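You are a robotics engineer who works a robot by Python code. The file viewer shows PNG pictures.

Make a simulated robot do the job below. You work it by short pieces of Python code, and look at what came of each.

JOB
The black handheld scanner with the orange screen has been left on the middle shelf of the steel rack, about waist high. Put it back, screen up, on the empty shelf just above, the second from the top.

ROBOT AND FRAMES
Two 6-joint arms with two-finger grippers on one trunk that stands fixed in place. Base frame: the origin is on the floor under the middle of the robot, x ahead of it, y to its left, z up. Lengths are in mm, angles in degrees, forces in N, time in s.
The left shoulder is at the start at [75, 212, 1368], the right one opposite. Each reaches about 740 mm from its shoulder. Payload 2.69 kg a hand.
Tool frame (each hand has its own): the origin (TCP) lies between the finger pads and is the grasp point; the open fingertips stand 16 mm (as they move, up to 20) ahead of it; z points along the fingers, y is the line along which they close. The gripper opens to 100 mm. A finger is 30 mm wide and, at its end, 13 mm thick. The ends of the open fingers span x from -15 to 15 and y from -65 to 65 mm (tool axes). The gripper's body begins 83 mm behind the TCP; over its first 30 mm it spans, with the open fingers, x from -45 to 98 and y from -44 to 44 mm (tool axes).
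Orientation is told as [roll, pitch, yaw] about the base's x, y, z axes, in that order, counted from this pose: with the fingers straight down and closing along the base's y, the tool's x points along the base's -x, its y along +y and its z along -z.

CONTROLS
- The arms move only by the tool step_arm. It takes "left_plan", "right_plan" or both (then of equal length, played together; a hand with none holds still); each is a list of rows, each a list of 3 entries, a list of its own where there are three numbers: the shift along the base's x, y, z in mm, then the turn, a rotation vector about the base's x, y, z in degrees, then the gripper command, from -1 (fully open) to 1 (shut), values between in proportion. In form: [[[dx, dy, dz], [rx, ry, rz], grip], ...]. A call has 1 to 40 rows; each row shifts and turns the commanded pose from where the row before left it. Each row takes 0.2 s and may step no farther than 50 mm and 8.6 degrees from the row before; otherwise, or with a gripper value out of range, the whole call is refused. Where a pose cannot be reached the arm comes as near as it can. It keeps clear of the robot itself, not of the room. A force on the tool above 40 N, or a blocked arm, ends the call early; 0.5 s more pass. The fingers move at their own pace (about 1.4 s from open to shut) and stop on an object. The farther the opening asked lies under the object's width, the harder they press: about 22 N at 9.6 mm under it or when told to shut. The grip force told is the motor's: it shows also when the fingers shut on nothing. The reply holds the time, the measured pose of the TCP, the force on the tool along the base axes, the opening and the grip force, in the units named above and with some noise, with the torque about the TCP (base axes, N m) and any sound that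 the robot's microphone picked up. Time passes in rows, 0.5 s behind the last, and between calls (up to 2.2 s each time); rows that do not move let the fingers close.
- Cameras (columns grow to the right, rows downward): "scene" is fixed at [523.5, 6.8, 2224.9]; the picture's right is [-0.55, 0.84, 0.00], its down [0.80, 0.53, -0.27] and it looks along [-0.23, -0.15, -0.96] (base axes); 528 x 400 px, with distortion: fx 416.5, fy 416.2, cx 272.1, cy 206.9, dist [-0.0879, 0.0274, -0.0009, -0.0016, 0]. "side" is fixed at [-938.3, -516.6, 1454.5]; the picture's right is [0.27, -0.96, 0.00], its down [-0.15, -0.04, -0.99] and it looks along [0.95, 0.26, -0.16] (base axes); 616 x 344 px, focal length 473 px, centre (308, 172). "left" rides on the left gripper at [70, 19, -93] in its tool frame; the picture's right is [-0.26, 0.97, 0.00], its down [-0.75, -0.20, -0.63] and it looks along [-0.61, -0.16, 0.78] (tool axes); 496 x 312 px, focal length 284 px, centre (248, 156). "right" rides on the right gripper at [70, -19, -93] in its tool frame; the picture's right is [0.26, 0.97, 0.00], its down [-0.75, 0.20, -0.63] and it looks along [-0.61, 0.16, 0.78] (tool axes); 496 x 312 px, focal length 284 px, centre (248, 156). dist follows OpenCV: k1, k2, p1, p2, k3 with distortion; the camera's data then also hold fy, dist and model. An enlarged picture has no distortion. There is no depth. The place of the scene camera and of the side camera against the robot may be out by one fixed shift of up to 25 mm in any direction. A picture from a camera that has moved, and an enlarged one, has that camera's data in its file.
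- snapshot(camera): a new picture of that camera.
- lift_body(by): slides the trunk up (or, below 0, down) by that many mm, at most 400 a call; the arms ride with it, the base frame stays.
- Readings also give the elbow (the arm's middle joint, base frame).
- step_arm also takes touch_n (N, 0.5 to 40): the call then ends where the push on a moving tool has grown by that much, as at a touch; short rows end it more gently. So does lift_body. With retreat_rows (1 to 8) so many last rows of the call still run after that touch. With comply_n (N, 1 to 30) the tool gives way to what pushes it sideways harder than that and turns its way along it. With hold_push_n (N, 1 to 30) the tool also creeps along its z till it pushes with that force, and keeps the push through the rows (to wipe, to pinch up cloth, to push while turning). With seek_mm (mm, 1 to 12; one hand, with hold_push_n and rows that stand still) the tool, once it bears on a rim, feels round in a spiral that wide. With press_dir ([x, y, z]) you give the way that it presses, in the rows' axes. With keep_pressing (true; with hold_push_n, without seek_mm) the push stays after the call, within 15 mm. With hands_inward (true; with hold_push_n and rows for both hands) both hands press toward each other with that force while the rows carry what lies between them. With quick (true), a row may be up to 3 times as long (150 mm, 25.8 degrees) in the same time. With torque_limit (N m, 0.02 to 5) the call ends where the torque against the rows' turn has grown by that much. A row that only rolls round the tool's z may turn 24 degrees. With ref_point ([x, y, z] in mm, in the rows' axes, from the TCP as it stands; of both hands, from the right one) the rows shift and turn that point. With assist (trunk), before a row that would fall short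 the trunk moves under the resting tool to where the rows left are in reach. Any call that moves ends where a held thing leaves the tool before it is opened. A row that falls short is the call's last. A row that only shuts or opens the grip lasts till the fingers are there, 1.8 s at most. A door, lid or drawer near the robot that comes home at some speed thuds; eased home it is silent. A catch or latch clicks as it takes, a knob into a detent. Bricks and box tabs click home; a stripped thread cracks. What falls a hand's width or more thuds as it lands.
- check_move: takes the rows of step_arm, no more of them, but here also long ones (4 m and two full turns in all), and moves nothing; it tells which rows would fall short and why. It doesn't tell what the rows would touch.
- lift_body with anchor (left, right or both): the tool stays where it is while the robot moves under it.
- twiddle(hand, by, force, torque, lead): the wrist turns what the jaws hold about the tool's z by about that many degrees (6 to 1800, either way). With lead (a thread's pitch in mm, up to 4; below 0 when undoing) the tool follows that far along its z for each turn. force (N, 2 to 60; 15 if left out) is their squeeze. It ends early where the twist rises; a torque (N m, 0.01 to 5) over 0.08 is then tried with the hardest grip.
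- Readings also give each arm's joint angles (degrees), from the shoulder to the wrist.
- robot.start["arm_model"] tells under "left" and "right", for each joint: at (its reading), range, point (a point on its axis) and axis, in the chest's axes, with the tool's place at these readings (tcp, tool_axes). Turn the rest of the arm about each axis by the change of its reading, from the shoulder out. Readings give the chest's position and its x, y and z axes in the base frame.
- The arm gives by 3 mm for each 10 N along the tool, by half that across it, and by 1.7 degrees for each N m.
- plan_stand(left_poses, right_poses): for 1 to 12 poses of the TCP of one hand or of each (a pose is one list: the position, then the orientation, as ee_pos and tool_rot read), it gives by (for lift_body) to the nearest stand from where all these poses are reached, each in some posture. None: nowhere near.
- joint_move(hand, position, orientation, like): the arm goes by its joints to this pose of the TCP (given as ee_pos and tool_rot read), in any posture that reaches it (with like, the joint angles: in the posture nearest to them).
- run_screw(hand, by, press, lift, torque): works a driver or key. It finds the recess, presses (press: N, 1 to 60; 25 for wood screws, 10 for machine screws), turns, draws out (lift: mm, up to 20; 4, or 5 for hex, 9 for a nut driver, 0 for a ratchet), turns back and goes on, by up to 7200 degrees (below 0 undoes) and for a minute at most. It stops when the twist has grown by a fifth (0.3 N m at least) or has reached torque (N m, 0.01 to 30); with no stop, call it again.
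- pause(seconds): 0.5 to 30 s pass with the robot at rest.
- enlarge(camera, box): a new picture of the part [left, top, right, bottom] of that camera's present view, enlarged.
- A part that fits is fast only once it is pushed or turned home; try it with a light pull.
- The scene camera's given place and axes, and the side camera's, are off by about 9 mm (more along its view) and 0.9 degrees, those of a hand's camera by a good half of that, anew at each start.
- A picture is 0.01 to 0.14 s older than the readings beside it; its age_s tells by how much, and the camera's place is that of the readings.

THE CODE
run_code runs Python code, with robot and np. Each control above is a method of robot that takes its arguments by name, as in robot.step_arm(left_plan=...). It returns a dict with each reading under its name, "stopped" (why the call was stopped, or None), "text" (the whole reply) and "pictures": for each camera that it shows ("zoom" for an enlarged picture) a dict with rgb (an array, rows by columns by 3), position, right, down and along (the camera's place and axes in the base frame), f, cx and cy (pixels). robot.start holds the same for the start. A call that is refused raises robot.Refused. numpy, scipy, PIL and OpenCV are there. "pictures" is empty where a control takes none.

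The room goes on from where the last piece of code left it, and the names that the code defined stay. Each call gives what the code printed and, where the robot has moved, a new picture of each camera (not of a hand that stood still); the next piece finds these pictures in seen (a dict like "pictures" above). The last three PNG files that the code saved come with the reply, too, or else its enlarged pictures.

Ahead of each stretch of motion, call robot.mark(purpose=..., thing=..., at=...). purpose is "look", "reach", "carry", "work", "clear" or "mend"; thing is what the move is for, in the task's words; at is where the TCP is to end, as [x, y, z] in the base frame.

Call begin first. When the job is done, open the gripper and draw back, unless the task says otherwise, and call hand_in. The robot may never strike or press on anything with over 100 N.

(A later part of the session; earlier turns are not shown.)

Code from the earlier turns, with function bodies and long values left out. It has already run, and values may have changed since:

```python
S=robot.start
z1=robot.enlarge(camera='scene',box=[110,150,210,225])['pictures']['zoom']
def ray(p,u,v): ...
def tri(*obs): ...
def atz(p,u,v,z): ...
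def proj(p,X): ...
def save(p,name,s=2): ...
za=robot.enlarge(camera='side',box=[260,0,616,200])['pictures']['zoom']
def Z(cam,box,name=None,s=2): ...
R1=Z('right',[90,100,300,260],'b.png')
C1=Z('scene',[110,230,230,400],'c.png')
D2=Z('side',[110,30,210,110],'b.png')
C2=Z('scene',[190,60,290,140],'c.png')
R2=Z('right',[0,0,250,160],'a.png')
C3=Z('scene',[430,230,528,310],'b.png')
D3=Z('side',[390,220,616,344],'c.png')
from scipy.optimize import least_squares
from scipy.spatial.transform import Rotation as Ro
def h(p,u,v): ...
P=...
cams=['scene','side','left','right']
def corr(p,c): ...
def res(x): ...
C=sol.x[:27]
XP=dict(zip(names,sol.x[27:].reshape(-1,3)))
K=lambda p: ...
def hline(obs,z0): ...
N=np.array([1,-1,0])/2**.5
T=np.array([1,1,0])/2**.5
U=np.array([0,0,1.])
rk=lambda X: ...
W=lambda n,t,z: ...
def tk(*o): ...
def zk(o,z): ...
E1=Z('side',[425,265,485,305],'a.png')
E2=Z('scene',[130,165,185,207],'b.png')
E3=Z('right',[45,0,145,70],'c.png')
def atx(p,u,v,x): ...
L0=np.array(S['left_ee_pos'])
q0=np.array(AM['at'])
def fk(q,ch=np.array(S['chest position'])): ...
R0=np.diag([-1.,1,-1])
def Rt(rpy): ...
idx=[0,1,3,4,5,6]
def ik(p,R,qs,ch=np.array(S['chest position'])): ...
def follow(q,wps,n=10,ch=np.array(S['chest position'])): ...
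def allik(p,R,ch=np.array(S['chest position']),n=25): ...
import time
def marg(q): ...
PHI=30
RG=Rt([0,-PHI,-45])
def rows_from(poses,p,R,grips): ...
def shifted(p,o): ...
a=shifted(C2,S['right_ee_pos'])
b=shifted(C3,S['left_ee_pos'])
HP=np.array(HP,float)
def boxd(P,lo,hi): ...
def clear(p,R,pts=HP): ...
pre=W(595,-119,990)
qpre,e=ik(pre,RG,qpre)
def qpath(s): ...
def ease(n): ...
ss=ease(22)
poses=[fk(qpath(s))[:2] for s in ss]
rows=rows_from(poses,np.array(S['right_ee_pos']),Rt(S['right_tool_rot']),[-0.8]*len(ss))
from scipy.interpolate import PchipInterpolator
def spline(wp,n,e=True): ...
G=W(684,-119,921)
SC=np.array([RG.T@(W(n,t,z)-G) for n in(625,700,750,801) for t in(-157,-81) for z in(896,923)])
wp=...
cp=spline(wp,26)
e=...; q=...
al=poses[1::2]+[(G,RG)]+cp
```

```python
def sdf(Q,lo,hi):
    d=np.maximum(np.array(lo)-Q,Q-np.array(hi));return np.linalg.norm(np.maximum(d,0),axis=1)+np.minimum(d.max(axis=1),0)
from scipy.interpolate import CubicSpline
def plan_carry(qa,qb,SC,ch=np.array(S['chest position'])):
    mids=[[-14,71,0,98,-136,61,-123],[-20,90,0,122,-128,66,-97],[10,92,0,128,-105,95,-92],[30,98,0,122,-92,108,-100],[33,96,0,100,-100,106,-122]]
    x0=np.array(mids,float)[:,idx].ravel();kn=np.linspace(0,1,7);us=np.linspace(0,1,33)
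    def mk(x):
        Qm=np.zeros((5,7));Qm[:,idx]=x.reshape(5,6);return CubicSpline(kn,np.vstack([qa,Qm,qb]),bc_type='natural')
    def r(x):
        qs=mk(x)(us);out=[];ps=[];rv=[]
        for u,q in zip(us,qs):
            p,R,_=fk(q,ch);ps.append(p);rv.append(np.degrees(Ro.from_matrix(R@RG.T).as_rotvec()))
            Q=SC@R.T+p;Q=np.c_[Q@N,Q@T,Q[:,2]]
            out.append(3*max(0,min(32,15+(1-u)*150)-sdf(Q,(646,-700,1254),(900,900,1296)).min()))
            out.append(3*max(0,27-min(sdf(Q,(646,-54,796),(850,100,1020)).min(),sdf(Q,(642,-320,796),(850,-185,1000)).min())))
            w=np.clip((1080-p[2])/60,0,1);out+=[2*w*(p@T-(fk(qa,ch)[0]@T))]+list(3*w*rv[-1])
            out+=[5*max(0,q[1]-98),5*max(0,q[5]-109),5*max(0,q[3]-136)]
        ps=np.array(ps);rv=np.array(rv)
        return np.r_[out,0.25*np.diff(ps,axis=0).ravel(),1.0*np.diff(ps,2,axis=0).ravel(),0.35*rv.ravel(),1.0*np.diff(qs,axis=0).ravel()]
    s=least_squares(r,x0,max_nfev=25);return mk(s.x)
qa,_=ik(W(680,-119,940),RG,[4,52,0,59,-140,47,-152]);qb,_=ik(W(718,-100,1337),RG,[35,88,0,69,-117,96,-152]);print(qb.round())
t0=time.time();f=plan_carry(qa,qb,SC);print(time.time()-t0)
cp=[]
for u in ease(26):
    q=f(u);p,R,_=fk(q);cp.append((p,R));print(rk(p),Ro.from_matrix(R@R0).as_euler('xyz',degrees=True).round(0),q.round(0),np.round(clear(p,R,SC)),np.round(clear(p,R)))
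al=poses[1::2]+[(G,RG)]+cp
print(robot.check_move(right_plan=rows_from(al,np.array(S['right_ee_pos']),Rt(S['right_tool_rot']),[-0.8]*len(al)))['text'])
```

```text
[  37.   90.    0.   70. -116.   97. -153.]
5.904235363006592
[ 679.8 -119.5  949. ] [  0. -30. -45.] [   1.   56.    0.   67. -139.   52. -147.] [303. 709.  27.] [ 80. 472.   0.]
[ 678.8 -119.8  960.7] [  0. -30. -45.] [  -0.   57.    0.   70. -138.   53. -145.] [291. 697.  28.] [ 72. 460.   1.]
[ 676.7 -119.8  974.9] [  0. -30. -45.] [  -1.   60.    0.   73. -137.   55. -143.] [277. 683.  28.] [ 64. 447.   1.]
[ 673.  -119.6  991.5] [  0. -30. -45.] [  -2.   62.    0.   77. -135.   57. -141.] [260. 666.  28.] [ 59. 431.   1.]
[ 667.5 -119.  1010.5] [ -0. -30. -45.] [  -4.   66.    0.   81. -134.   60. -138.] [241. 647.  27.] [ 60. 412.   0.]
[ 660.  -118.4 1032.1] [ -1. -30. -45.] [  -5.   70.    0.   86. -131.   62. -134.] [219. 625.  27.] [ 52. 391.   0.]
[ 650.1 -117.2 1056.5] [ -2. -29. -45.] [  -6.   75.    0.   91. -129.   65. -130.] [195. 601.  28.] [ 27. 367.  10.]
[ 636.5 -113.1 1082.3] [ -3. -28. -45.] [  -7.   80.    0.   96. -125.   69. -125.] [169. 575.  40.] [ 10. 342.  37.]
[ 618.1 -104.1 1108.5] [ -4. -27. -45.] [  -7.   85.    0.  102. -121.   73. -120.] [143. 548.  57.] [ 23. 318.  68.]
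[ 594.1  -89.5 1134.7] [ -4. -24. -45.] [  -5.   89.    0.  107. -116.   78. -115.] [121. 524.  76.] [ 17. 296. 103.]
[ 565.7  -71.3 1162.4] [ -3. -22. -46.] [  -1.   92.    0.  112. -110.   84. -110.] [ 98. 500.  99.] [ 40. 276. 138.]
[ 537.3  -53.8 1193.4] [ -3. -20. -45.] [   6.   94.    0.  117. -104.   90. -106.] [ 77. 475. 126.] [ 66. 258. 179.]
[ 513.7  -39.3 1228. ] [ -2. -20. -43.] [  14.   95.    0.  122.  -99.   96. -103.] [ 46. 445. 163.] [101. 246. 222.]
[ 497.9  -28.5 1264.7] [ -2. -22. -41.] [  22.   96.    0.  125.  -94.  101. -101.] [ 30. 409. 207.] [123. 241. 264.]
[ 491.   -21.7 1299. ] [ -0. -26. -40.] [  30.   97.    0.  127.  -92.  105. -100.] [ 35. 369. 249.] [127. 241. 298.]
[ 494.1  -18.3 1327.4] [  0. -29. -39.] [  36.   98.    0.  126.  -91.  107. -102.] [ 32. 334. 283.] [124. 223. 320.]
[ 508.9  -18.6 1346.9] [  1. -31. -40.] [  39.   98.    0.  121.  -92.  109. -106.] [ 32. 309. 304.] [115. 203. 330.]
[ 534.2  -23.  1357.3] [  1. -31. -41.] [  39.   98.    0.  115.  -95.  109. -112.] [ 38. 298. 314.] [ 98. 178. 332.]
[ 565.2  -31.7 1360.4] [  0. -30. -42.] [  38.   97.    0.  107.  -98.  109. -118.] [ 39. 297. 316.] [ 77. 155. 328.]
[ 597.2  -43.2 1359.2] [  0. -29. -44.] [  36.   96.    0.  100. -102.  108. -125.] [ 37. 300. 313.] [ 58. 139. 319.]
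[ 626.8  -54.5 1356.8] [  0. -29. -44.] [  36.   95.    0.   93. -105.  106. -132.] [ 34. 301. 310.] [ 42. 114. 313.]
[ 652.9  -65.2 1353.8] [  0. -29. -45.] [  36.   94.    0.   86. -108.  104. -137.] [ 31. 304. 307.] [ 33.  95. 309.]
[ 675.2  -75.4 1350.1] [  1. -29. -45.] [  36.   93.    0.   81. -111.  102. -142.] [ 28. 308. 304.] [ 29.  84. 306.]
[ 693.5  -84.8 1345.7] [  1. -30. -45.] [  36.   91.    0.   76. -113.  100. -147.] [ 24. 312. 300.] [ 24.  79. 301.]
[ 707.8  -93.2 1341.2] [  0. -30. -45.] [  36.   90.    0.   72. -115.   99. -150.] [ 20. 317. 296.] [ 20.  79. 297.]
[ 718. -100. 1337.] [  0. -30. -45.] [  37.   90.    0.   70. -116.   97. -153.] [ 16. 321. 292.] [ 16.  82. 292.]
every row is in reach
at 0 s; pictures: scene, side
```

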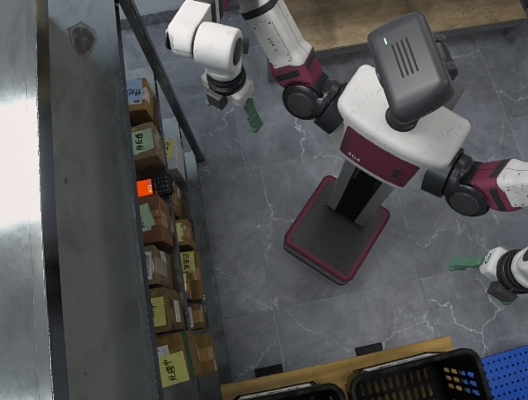

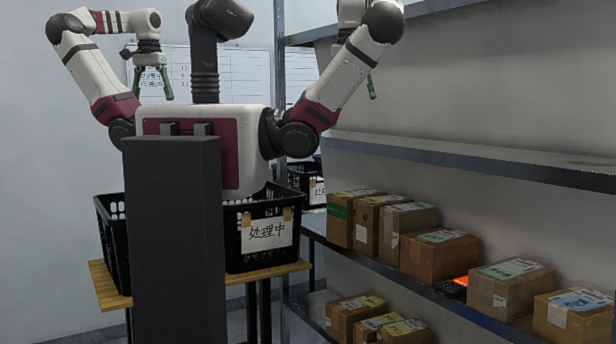

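```python
robot.mark(purpose='reach',thing='black handheld scanner',at=[float(v) for v in pre])
r=robot.step_arm(right_plan=rows)
print(r['text']);print(rk(np.array(r['right_ee_pos'])))
```

```text
t: 5.0
left_ee_pos: [270.9, 287.0, 1454.9]
left_tool_rot: [0.0, -0.1, -0.1]
left_wrist_force: [-0.9, 1.0, 0.2]
left_wrist_torque: [0.01, 0.01, -0.02]
left_grip_width: 99.8
left_grip_force: 0.1
left_joint angles: [16.1, 146.7, 0.0, 99.8, -31.6, 97.0, -169.8]
left_elbow: [51.1, 370.0, 1611.7]
right_ee_pos: [334.7, -503.6, 988.5]
right_tool_rot: [-0.2, -30.2, -44.8]
right_wrist_force: [0.1, -0.1, -0.3]
right_wrist_torque: [-0.01, -0.04, 0.01]
right_grip_width: 90.1
right_grip_force: 0.1
right_joint angles: [-15.3, 65.2, 0.0, 99.2, -141.7, 61.1, -122.3]
right_elbow: [40.3, -470.9, 1245.6]
right joints allow a turn about the tool's z of: [290.0, -50.0]
trunk travel left (down, up): [-925.0, 15.0]
chest position: [0.7, -0.0, 1367.4]
chest axes: [[1.0, 0.0, 0.0], [0.0, 1.0, 0.0], [0.0, 0.0, 1.0]]
[ 592.8 -119.4  988.5]
at 5 s; pictures: scene, right, side
```

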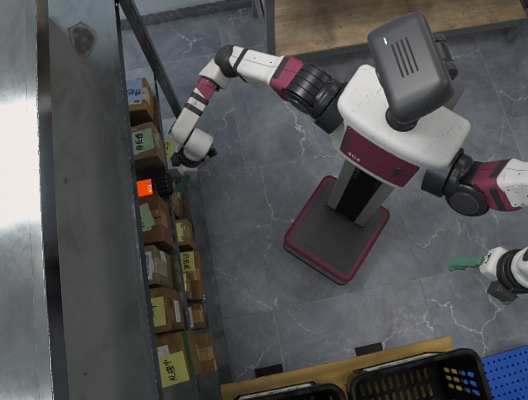

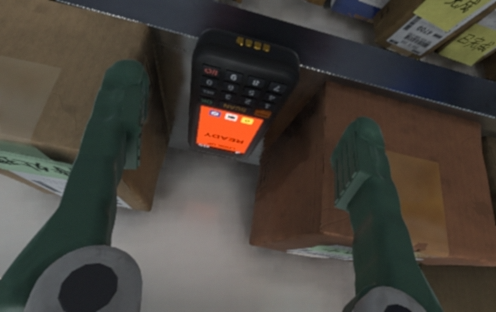

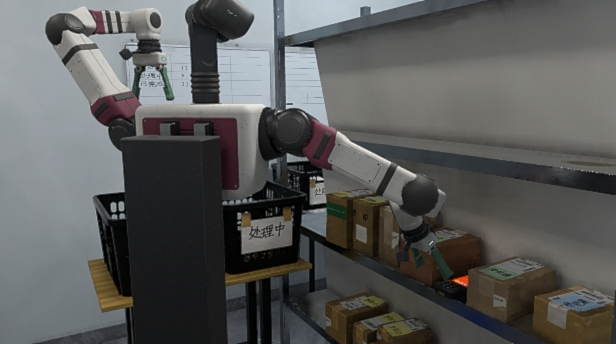

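```python
r1=r
H1=Z('right',[140,10,360,170],'a.png');H2=Z('side',[395,215,495,305],'b.png');H3=Z('scene',[135,145,215,210],'c.png')
for n in('yellow','blue','k7','IO','OK'):print(n,(2*proj(H1,XP[n])).round())
print(H1['position'],H1['along'])
```

```text
yellow [482. 450.]
blue [353. 424.]
k7 [608. 325.]
IO [341. 255.]
OK [320. 377.]
[ 246.4 -441.8 1034.4] [ 0.7625 -0.5318 -0.3685]
at 5 s; pictures: a.png, b.png, c.png
```

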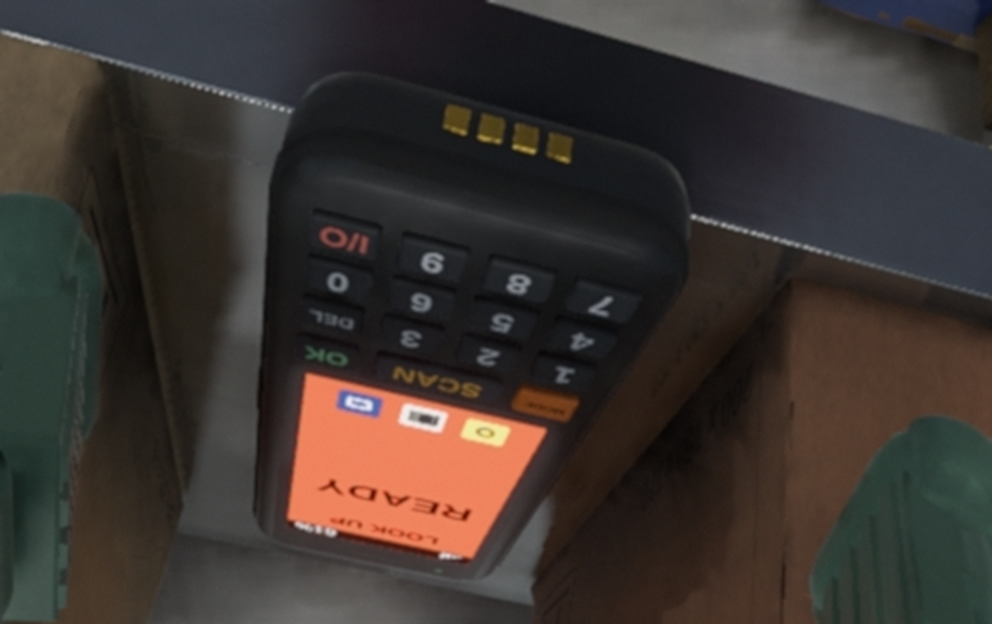

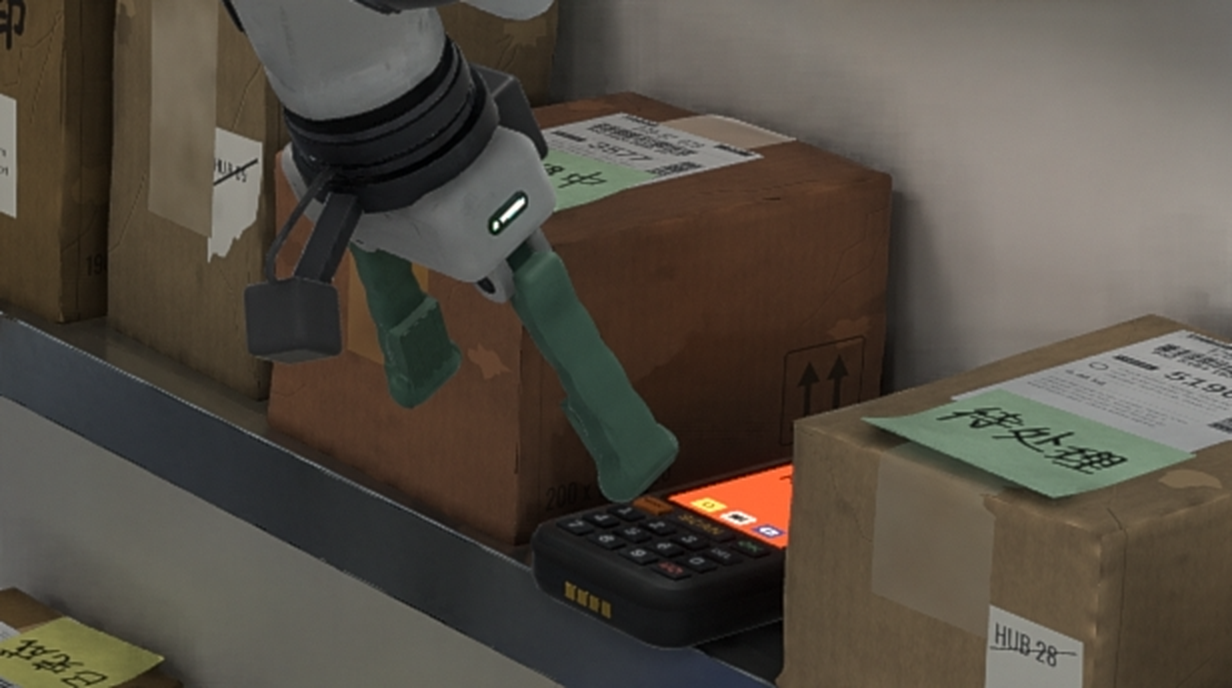

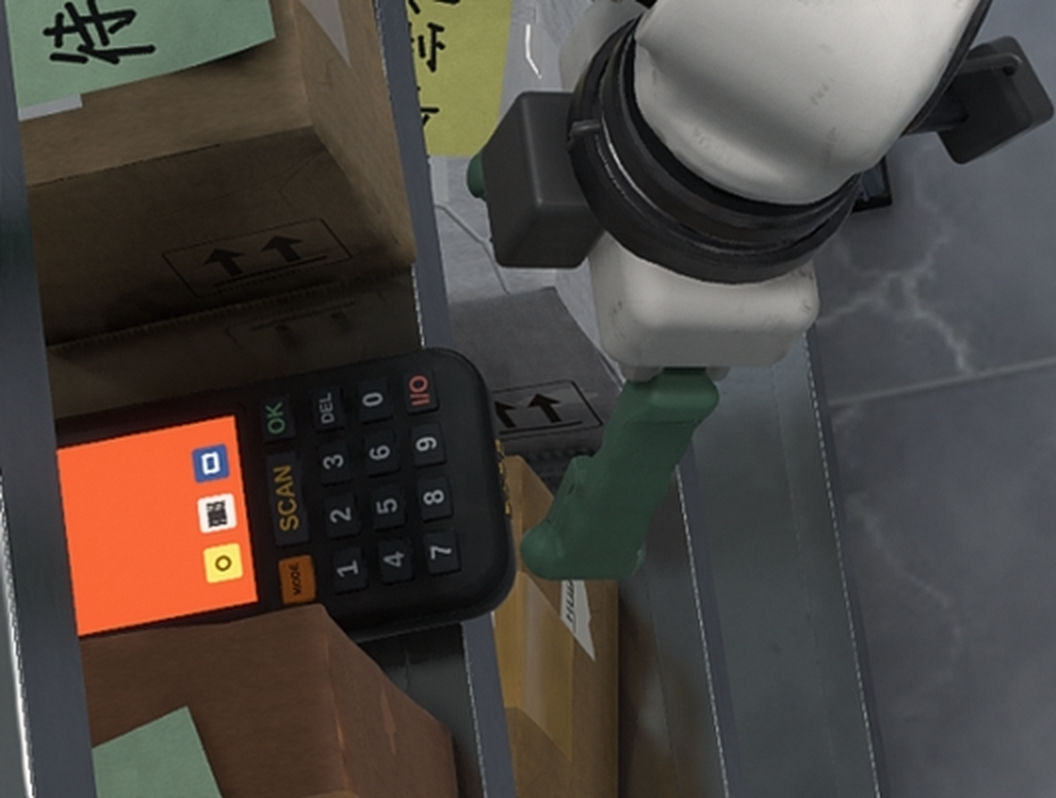

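```python
H4=Z('right',[0,0,496,312],'a.png',3);H5=Z('right',[40,50,220,190],'b.png');H6=Z('right',[280,105,460,235],'c.png')
```

```text
at 5 s; pictures: a.png, b.png, c.png
```

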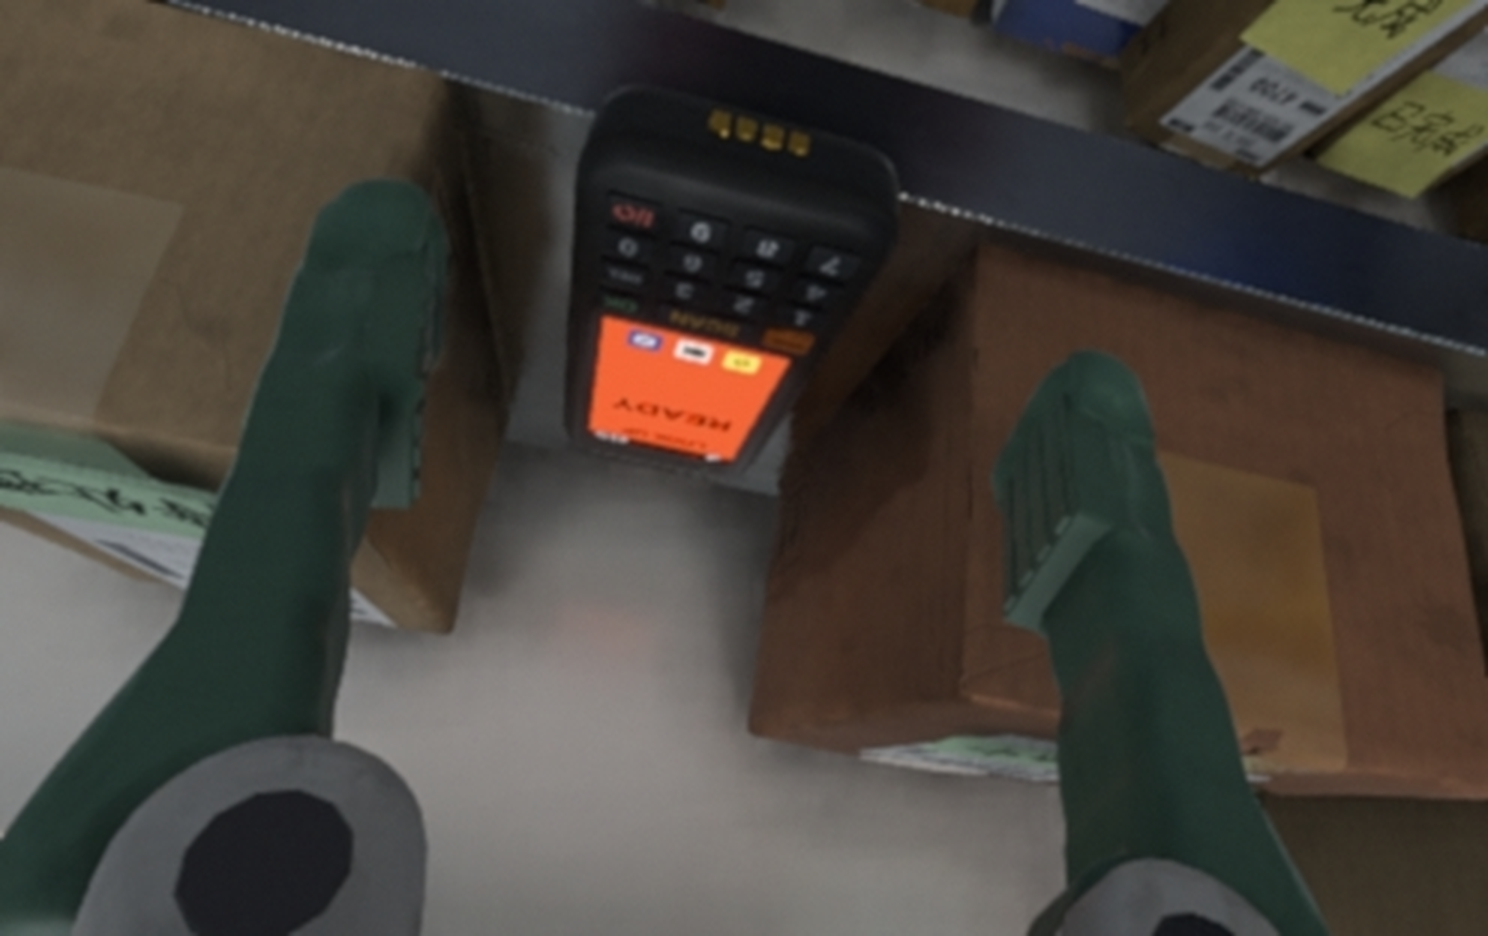

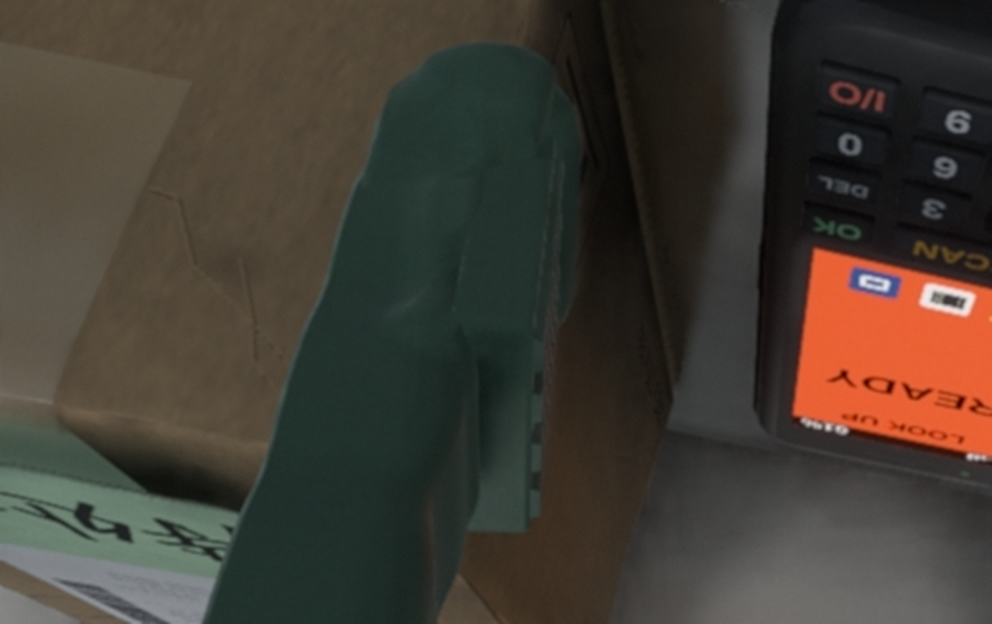

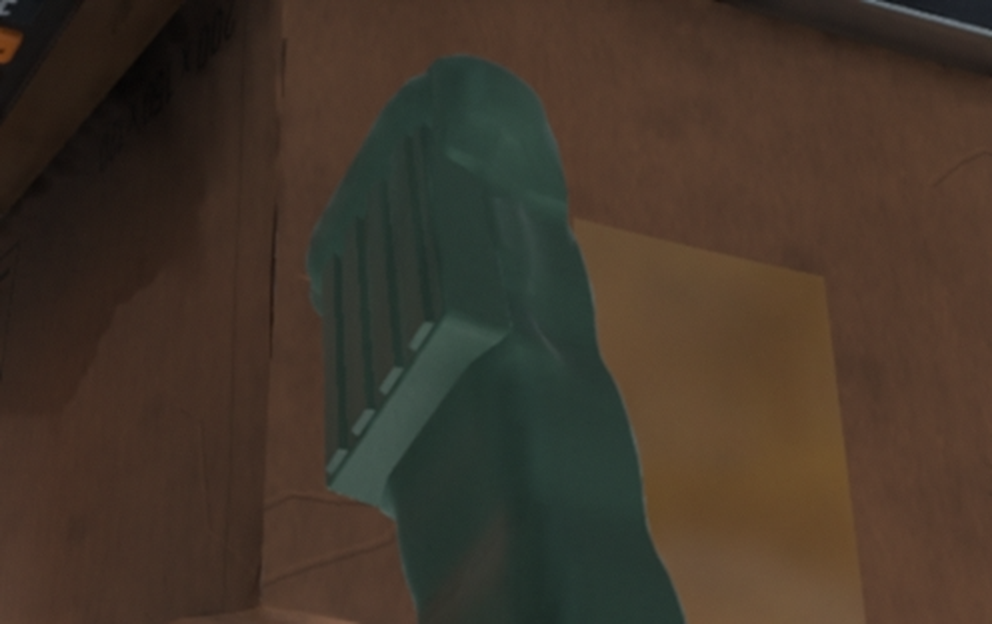

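```python
Rs=Rt(S['right_tool_rot']);Rn=Rt(r1['right_tool_rot']);pn=np.array(r1['right_ee_pos'])
for p in(H1,H4,H5,H6):p['M']=Rn@Rs.T
def corr(p,c):
    i=cams.index(p['cam']);M=p.get('M',np.eye(3));t=M@c[6*i:6*i+3];Rm=Ro.from_rotvec(M@np.radians(c[6*i+3:6*i+6])).as_matrix()
    if i<2:t=t+c[24:27]
    q=dict(p);q['position']=p['position']+t
    for k in('right','down','along'):q[k]=Rm@p[k]
    return q
P.pop('rtBR',None)
P['rtBR']=[h(D3,164,257),h(R2,582,263)]
for n,uv in dict(yellow=(485,432),blue=(359,404),k7=(602,304),IO=(344,240),OK=(326,357)).items():P[n].append(h(H1,*uv))
P['rtBL'].append(h(H6,824,277))
P['sc1']=[h(H1,306,373),h(E3,445,119),h(E2,406,264)]
P['sc2']=[h(H1,547,429),h(E3,627,330),h(E2,441,549),h(E1,562,260)]
P['sc3']=[h(H1,474,556),h(E3,394,505)]
P['sc4']=[h(H1,288,520),h(E3,209,314)]
P['btape']=[h(H5,192,82),h(H2,871,594)]
P['padA']=[h(H5,528,531)];P['padB']=[h(H6,329,489)]
P['padC']=[h(H5,532,331)];P['padD']=[h(H6,447,316)]
P['piv']=[(H4,265/3,863/3)]
P['ledR']=[h(H2,508,212)]
names=list(P)
tl=lambda X:Rn.T@(X-pn)
def res(x):
    c=x[:27];X=x[27:].reshape(-1,3);r=[];cache={}
    for n,Xi in zip(names,X):
        for p,u,v in P[n]:
            if id(p) not in cache:cache[id(p)]=corr(p,c)
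            r+=list((proj(cache[id(p)],Xi)-[u,v])/(1.0 if n not in('stain','piv') else 3))
    for i in range(4):
        s=(6,0.55) if i<2 else (3,0.35)
        r+=list(c[6*i:6*i+3]/s[0])+list(c[6*i+3:6*i+6]/s[1])
    r+=list(c[24:27]/12)
    g=lambda n:X[names.index(n)]
    led=g('led');r+=[(led[0]-270.9)/1.5,(led[1]-243)/3]
    r+=list((tl(g('ledR'))-R0.T@(led-L0))/1.2)
    r+=list((proj(corr(D2,c),[270.9,287-57,1454.9-16])-[702/2,607/2])/4)
    r+=list((proj(corr(za,c),[241.2,-295.2-57,1455.6-16])-[396/2,343/2])/2)
    for a,b in(('wTL','wTR'),('wBL','wBR'),('gbTL','gbTR'),('l3f','l3n'),('sc1','sc4'),('sc2','sc3')): r.append((g(a)[2]-g(b)[2])/2)
    A,B,Cc,D=[tl(g('pad'+k)) for k in 'ABCD']
    r+=list((A*[1,-1,1]-B)/.5)+list((Cc*[1,-1,1]-D)/.5)+list((A*[-1,1,1]-Cc)/.5)+[(B[1]-A[1]-80)/3]
    pv=tl(g('piv'));r+=list((pv-[17,-31.5,-75])/[2,1,2])
    return np.array(r)
init={'padA':(-13,-40,-21),'padB':(-13,40,-21),'padC':(13,-40,-21),'padD':(13,40,-21),'piv':(17,-31.5,-75),'ledR':(0,-45,-100)}
x0=np.r_[C,np.concatenate([pn+Rn@np.array(init[n],float) if n in init else tri(*[(K(p),u,v) for p,u,v in P[n]])[0] for n in names])]
sol=least_squares(res,x0,loss='soft_l1',max_nfev=60)
C=sol.x[:27];print(C[:24].reshape(4,6).round(2),C[24:].round(1),np.sqrt(np.mean(sol.fun**2)))
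cov=np.linalg.inv(sol.jac.T@sol.jac);sd=np.sqrt(np.diag(cov))[27:].reshape(-1,3)
XP=dict(zip(names,sol.x[27:].reshape(-1,3)))
for n,s in list(zip(names,sd))[17:]: print(n,tl(XP[n]).round(1) if n in init else rk(XP[n]),s.round(1),[float(np.linalg.norm(proj(corr(p,C),XP[n])-[u,v]).round(1)) for p,u,v in P[n]])
me=hline([h(D3,0,277),h(D3,850,686),h(D3,415,477),h(C1,566,80),h(C1,615,420),h(C1,660,780),h(H1,5,34),h(H1,285,109),h(H1,700,216),h(H1,900,268),h(E2,695,130),h(E2,765,630),h(E3,900,315)],900);print('mid',me)
print('up',hline([h(za,220,468),h(za,1225,600),h(za,870,555),h(C1,386,40),h(C1,474,790),h(R2,5,451),h(R2,228,619),h(R1,170,390),(z1,101,10),(z1,140,390)],1290))
zs=me[0][2]
print('red',zk(h(H1,792,281),zs),zk(h(H1,535,590),zs),tk(h(H6,261,607),h(D3,233,162)),'brown',zk(h(H1,103,66),zs),zk(h(H1,187,498),zs),tk(h(H5,58,412),h(H2,795,420),h(H3,310,125)))
print('wall',zk(h(H1,200,537),zs),zk(h(H1,520,602),zs))
print('buttons',[zk(h(E3,*q),zs+15) for q in[(303,160),(366,113),(560,449),(620,405)]])
print('sides',[zk(h(H1,*q),zs+15) for q in[(268,220),(262,330),(255,500),(680,290),(600,415)]])
```

```text
[[12.49  1.83 -0.43 -0.34 -0.14  0.43]
 [-3.77 -2.19 -0.31  0.66  0.29  0.44]
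 [ 0.75  0.31 -0.04  0.47 -0.55 -0.  ]
 [ 0.72  1.22  4.39 -0.36 -0.13 -0.3 ]] [13.1 -1.2 -3. ] 0.7150625174181027
rtBL [657.6  42.3 942.1] [1.8 1.1 1.7] [1.0, 0.9, 0.5, 0.3]
yellow [ 704.5 -105.3  918.1] [1.4 1.4 1.6] [0.3, 0.3, 1.1, 0.4]
blue [ 705.4 -134.2  918.1] [1.3 1.4 1.6] [0.5, 1.0, 0.1, 0.4]
k7 [646.1 -96.2 919.6] [1.4 1.2 1.6] [0.6, 0.2, 1.8, 0.3]
IO [ 645.8 -142.9  920. ] [1.2 1.3 1.6] [0.4, 0.7, 0.6, 0.4]
OK [ 685.3 -142.8  920.2] [1.3 1.4 1.6] [0.4, 1.3, 1.2, 0.3]
led [  19.8  363.4 1555.9] [1.2 1.7 2. ] [0.1, 0.1]
stain [ 745.6 -425.6 1294.9] [8.6 4.  4.2] [0.4, 0.8]
rtBR [656.8  -2.9 943.2] [2.  1.4 2.1] [0.1, 0.1]
sc1 [ 696.8 -146.6  918.1] [1.2 1.4 1.6] [0.2, 0.4, 0.3]
sc2 [696.8 -92.5 918.2] [1.3 1.3 1.5] [0.3, 0.7, 0.3, 0.4]
sc3 [780.7 -92.1 917.3] [1.6 1.7 1.7] [0.7, 0.4]
sc4 [ 780.9 -146.1  918.1] [1.4 1.7 1.6] [0.0, 0.0]
btape [ 648.4 -229.6  942.5] [0.9 1.4 1.5] [0.1, 0.3]
padA [-10.2 -40.  -18.8] [0.7 1.2 1.7] [0.1]
padB [-10.3  40.  -18.9] [1.3 0.7 1.7] [0.1]
padC [ 10.2 -40.  -18.8] [0.6 1.1 1.8] [0.1]
padD [ 10.3  40.  -18.7] [1.2 0.7 1.9] [0.1]
piv [ 16.8 -31.3 -74.9] [1.3 1.6 1.6] [0.2]
ledR [-1.000e-01 -4.440e+01 -1.007e+02] [2.2 1.2 1.6] [0.2]
mid (array([-45. , 648.5, 892.7]), array([-1.5,  1.1, -0.1,  0.1, -1.3,  1.5,  0.7,  0.7, -0.2, -0.6, -0.1,
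       -0.3,  0. ]))
up (array([ -45.1,  652.9, 1291.2]), array([-0.4,  2.3,  0.6,  1.9, -0.4, -1. , -1.8, -1.3, -0.3,  1.1]))
red [659.4 -53.7 892.7] [860.2 -54.9 892.7] (array([ 657.5,  -53.2, 1010.9]), [0.9, 0.9]) brown [ 651.  -191.1  892.7] [ 842.7 -182.4  892.7] (array([ 641.1, -204.7,  994.3]), [16.5, 3.9, 15.3])
wall [ 877.2 -178.8  892.7] [875.9 -56.8 892.7]
buttons [array([ 738.7, -158.5,  907.7]), array([ 717.4, -157.7,  907.7]), array([739.2, -80.5, 907.7]), array([717.6, -80.5, 907.7])]
sides [array([ 662.4, -158.1,  907.7]), array([ 701.2, -158. ,  907.7]), array([ 796.3, -157.3,  907.7]), array([652. , -80. , 907.7]), array([703.2, -79.3, 907.7])]
at 5 s; pictures: none, as the robot has not moved
```

```python
G=W(689,-119.6,917)
cur=W(594,-119.2,989.3)
ps=spline([(594,-119.2,989.3,30,-45),(640,-119.6,970,30,-45),(673,-119.6,942,30,-45),(689,-119.6,917,30,-45)],11)
rw=rows_from(ps,cur,RG,[-0.8]*len(ps))
robot.mark(purpose='reach',thing='black handheld scanner',at=[float(v) for v in G])
r=robot.step_arm(right_plan=rw)
def rep(r): print(r['stopped'],rk(np.array(r['right_ee_pos'])),r['right_tool_rot'],'F',r['right_wrist_force'],'T',r['right_wrist_torque'],'w',r['right_grip_width'],r['right_grip_force'],r['right_joint angles'],r['chest position'],[l for l in r['text'].split('\n') if 'sound' in l.lower() or 'heard' in l.lower()])
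rep(r);r2=r
J1=Z('right',[0,0,496,312],'a.png');J2=Z('side',[415,245,495,305],'b.png');J3=Z('scene',[130,155,200,210],'c.png')
```

```text
None [ 689.4 -120.   916.9] [-0.1, -29.9, -44.7] F [0.6, -0.2, 0.4] T [0.01, 0.02, 0.02] w 90.1 0.0 [5.2, 50.9, 0.0, 55.5, -139.6, 45.7, -154.0] [1.0, -0.2, 1367.5] []
at 8 s; pictures: scene, right, side, a.png, b.png, c.png
```

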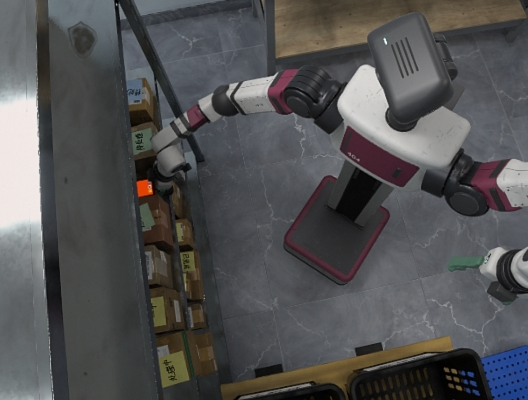

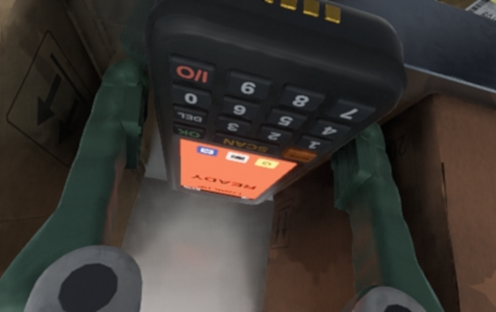

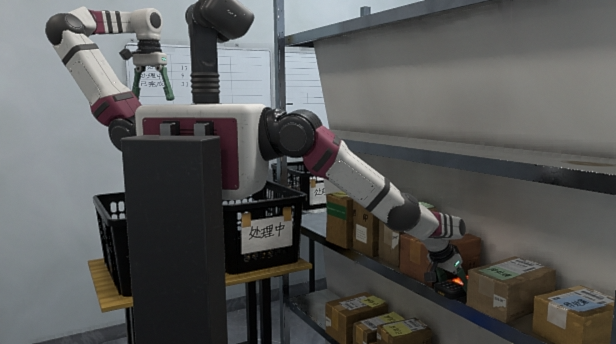

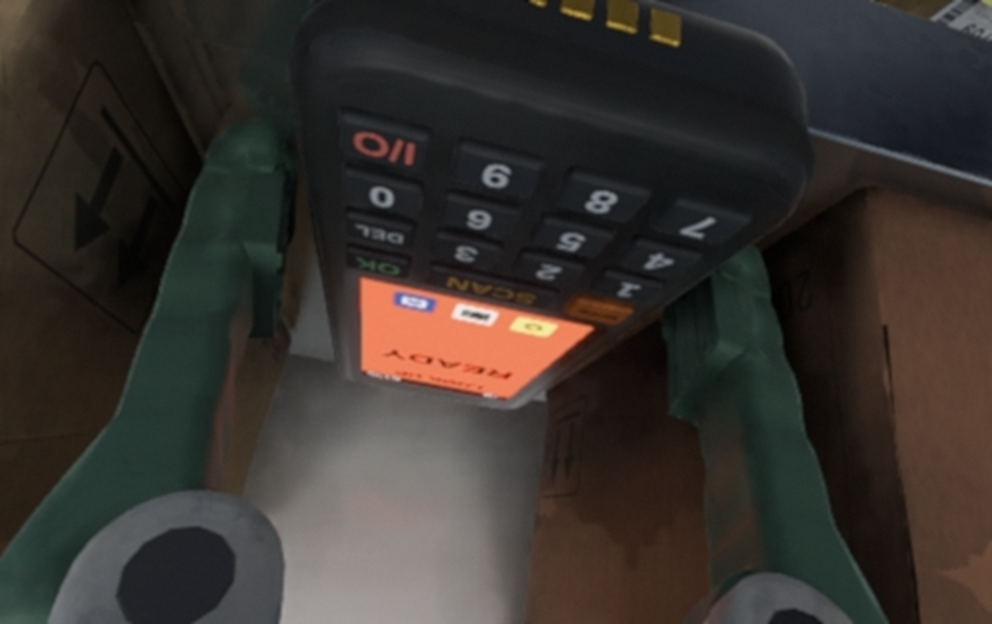

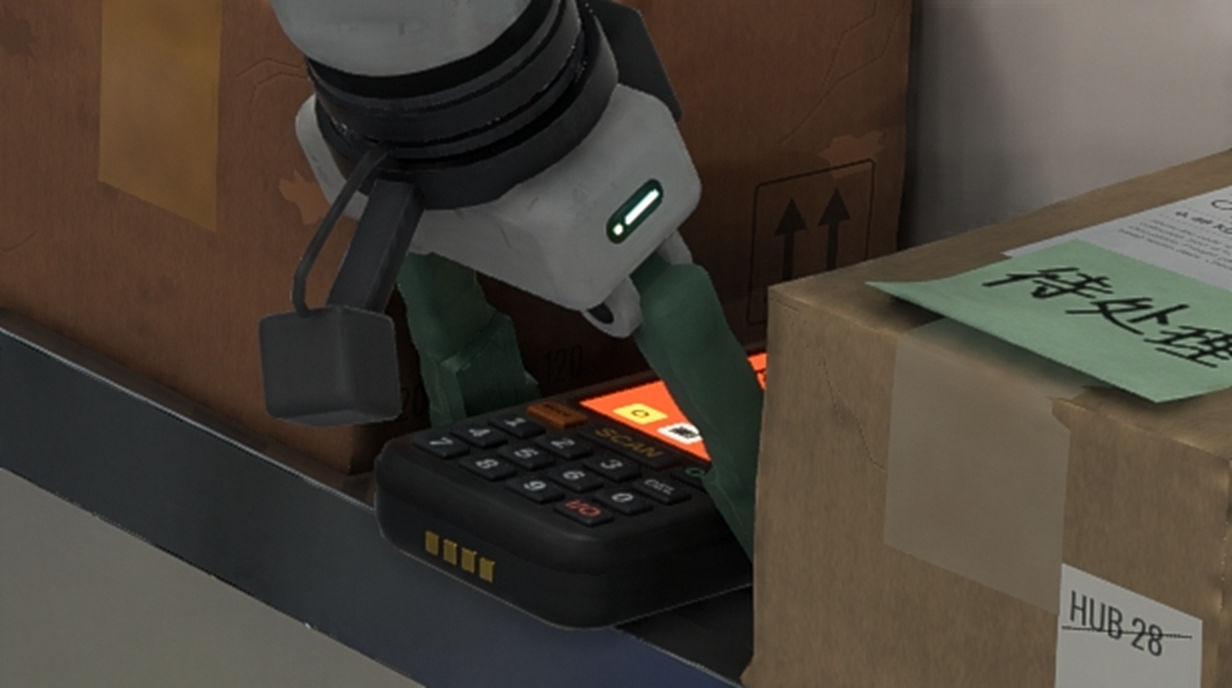

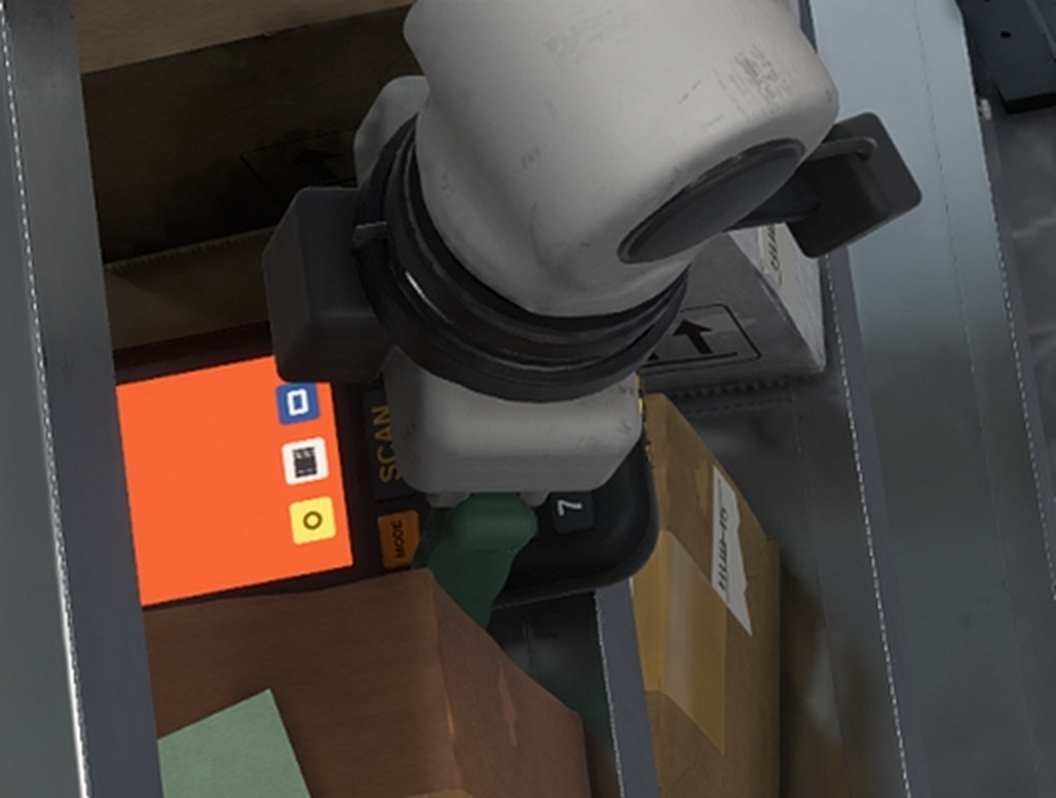

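```python
r=robot.step_arm(right_plan=[[[0,0,0],[0,0,0],1.0]]);rep(r);r3=r
J4=Z('right',[0,0,496,312],'a.png')
```

```text
None [ 689.2 -120.3  916.7] [-0.1, -29.9, -44.7] F [0.6, 0.8, 1.1] T [0.0, -0.01, 0.01] w 78.4 21.5 [5.3, 50.8, 0.0, 55.4, -139.7, 45.7, -154.0] [0.7, -0.1, 1367.5] []
at 9 s; pictures: scene, right, side, a.png
```

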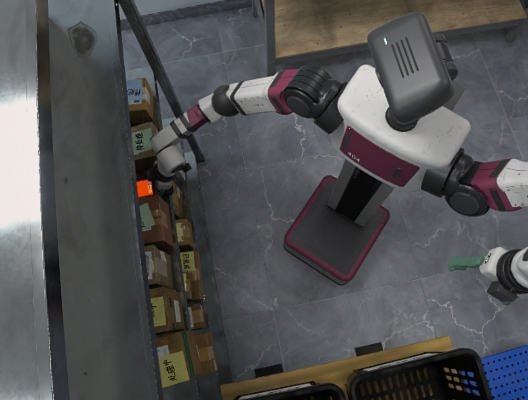

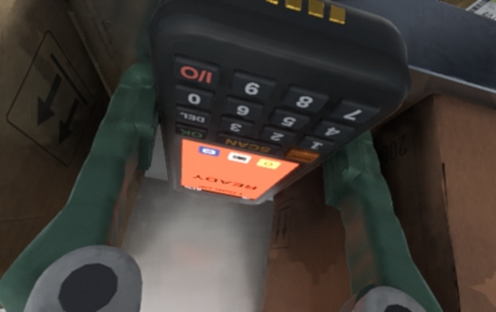

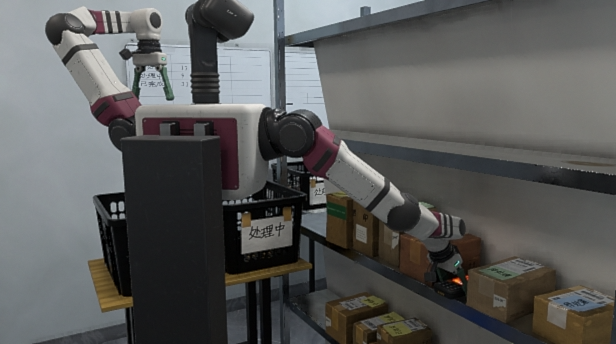

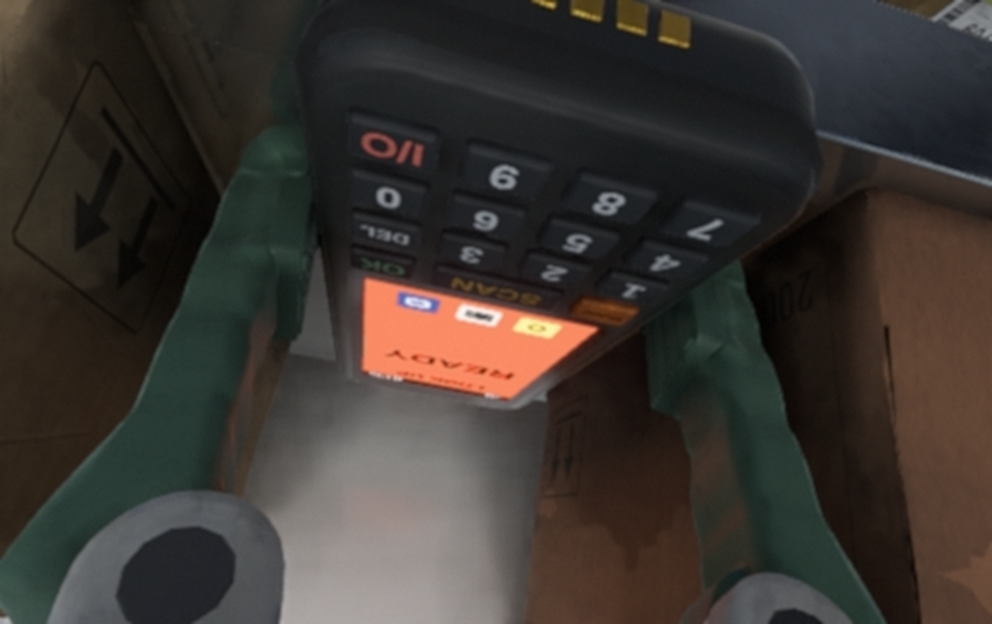

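```python
PL=W(728,-100,1316)
robot.mark(purpose='carry',thing='black handheld scanner',at=[float(v) for v in PL])
rw=[[[float(v) for v in W(dn,0,dz)],[0,0,0],1.0] for dn,dz in((0,4),(-1,7),(-3,8),(-4,6))]
r=robot.step_arm(right_plan=rw);rep(r);r4=r
J5=Z('right',[0,0,496,312],'a.png');J6=Z('side',[415,245,495,305],'b.png')
```

```text
None [ 681.6 -118.4  941.6] [-0.1, -29.9, -44.7] F [0.4, 0.0, -2.5] T [0.02, 0.02, -0.01] w 78.4 21.4 [1.9, 54.3, 0.0, 64.7, -139.4, 50.7, -148.4] [-0.8, -1.7, 1367.6] []
at 10 s; pictures: scene, right, side, a.png, b.png
```

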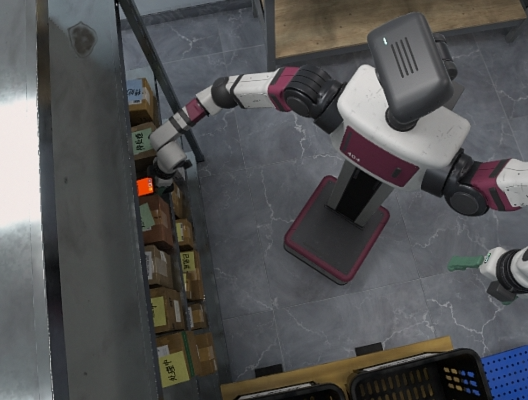

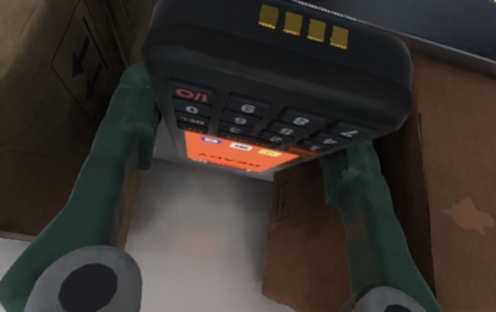

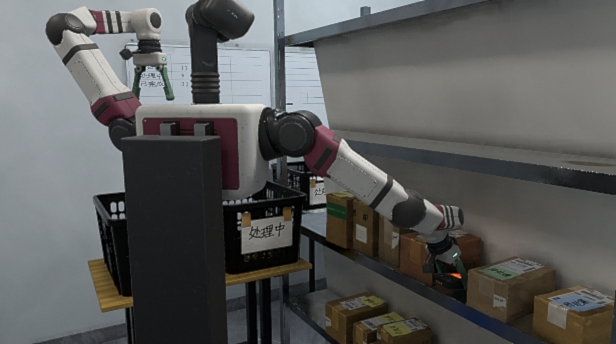

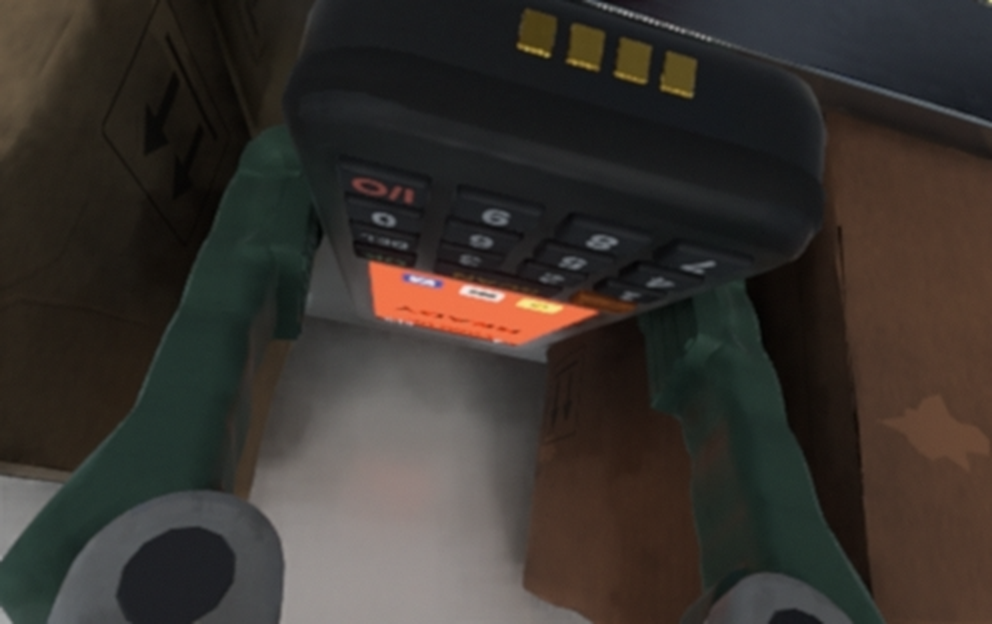

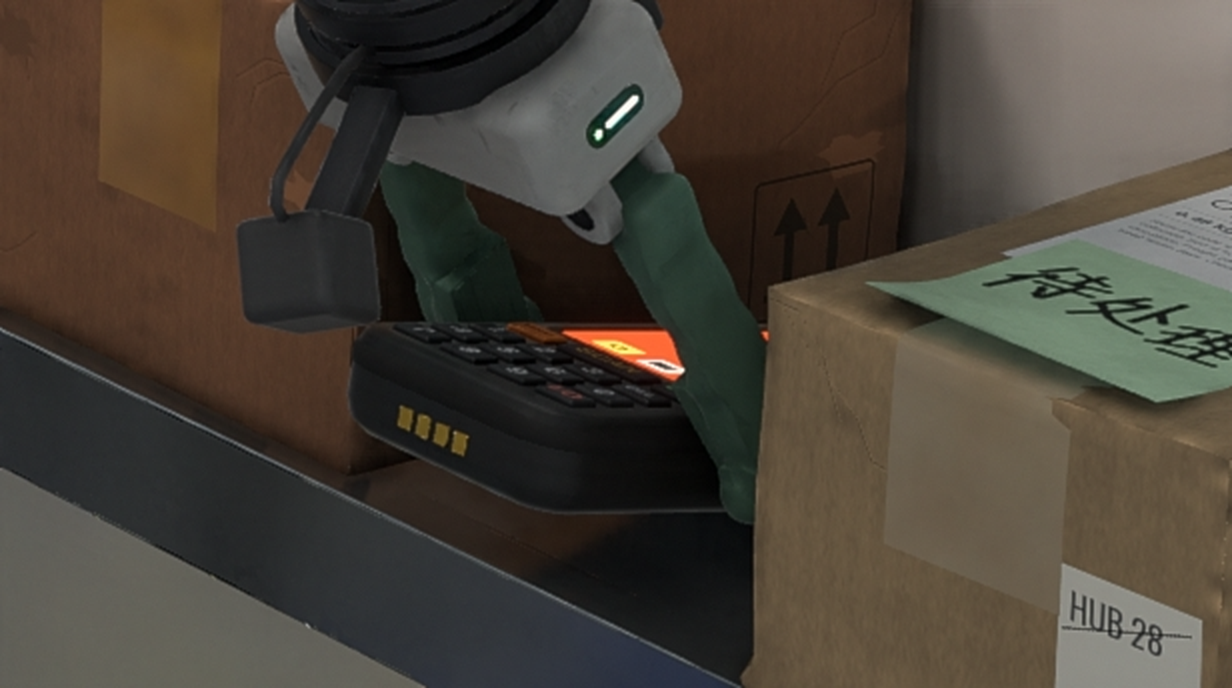

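```python
def tagM(p,r): p['M']=Rt(r['right_tool_rot'])@Rs.T;return p
ctr=W(717.3,-119.4,905.4);RK=np.c_[N,T,U]
MP={n:RK.T@(XP[n]-ctr) for n in('IO','k7','OK','blue','yellow','sc1','sc2','sc3','sc4')}
def pnp(obs,x0):
    def f(x):
        R=RK@Ro.from_euler('xyz',x[3:],degrees=True).as_matrix()
        return np.concatenate([proj(K(p),W(*x[:3])+R@MP[n])-np.array(uv)/2 for p,d in obs for n,uv in d.items()])
    s=least_squares(f,x0);return s.x,np.sqrt(np.mean(s.fun**2))
tagM(J4,r3);tagM(J5,r4)
xa,ea=pnp([(J4,dict(IO=(392,150),k7=(706,229),OK=(384,267),blue=(418,304),yellow=(537,327),sc1=(364,278),sc2=(599,326),sc3=(511,399),sc4=(363,370)))],[717,-119,905,0,0,0])
xb,eb=pnp([(J5,dict(IO=(384,189),k7=(700,266),blue=(422,280),yellow=(540,305),sc1=(369,261),sc2=(599,311),sc3=(520,345),sc4=(376,316)))],[717,-119,925,0,10,0])
print(xa.round(1),ea,xb.round(1),eb)
ca=(xa[:3]-rk(np.array(r3['right_ee_pos'])))[[0,2]];cb=(xb[:3]-rk(np.array(r4['right_ee_pos'])))[[0,2]]
a=np.radians(xb[4]-xa[4]);M=np.array([[np.cos(a),np.sin(a)],[-np.sin(a),np.cos(a)]])
print('pivot rel TCP (n,z)',np.linalg.solve(np.eye(2)-M,cb-M@ca),'centre rel TCP',ca,cb)
Rb=Ro.from_euler('xyz',xb[3:],degrees=True).as_matrix();print('far bottom',xb[:3]+Rb@[82,0,-12.7])
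r=robot.pause(seconds=1.0);rep(r)
J7=Z('right',[120,0,420,200],'a.png');J8=Z('side',[430,262,480,296],'b.png')
```

```text
[ 7.181e+02 -1.200e+02  9.058e+02  2.000e-01 -0.000e+00 -2.000e-01] 0.6288351403461819 [ 7.075e+02 -1.192e+02  9.217e+02  2.000e-01  1.110e+01 -1.000e-01] 0.4017470144244307
pivot rel TCP (n,z) [-18.7555326   0.4626891] centre rel TCP [ 28.94711072 -10.91502269] [ 25.8616615 -19.8916838]
far bottom [ 785.48116619 -119.30074203  893.45532185]
None [ 681.7 -118.4  941.4] [-0.1, -30.2, -44.7] F [0.0, 0.2, -2.6] T [0.01, -0.06, 0.01] w 78.4 21.7 [1.9, 54.3, 0.0, 64.7, -139.4, 50.5, -148.4] [-0.7, -1.5, 1367.6] []
at 11 s; pictures: scene, side, a.png, b.png
```

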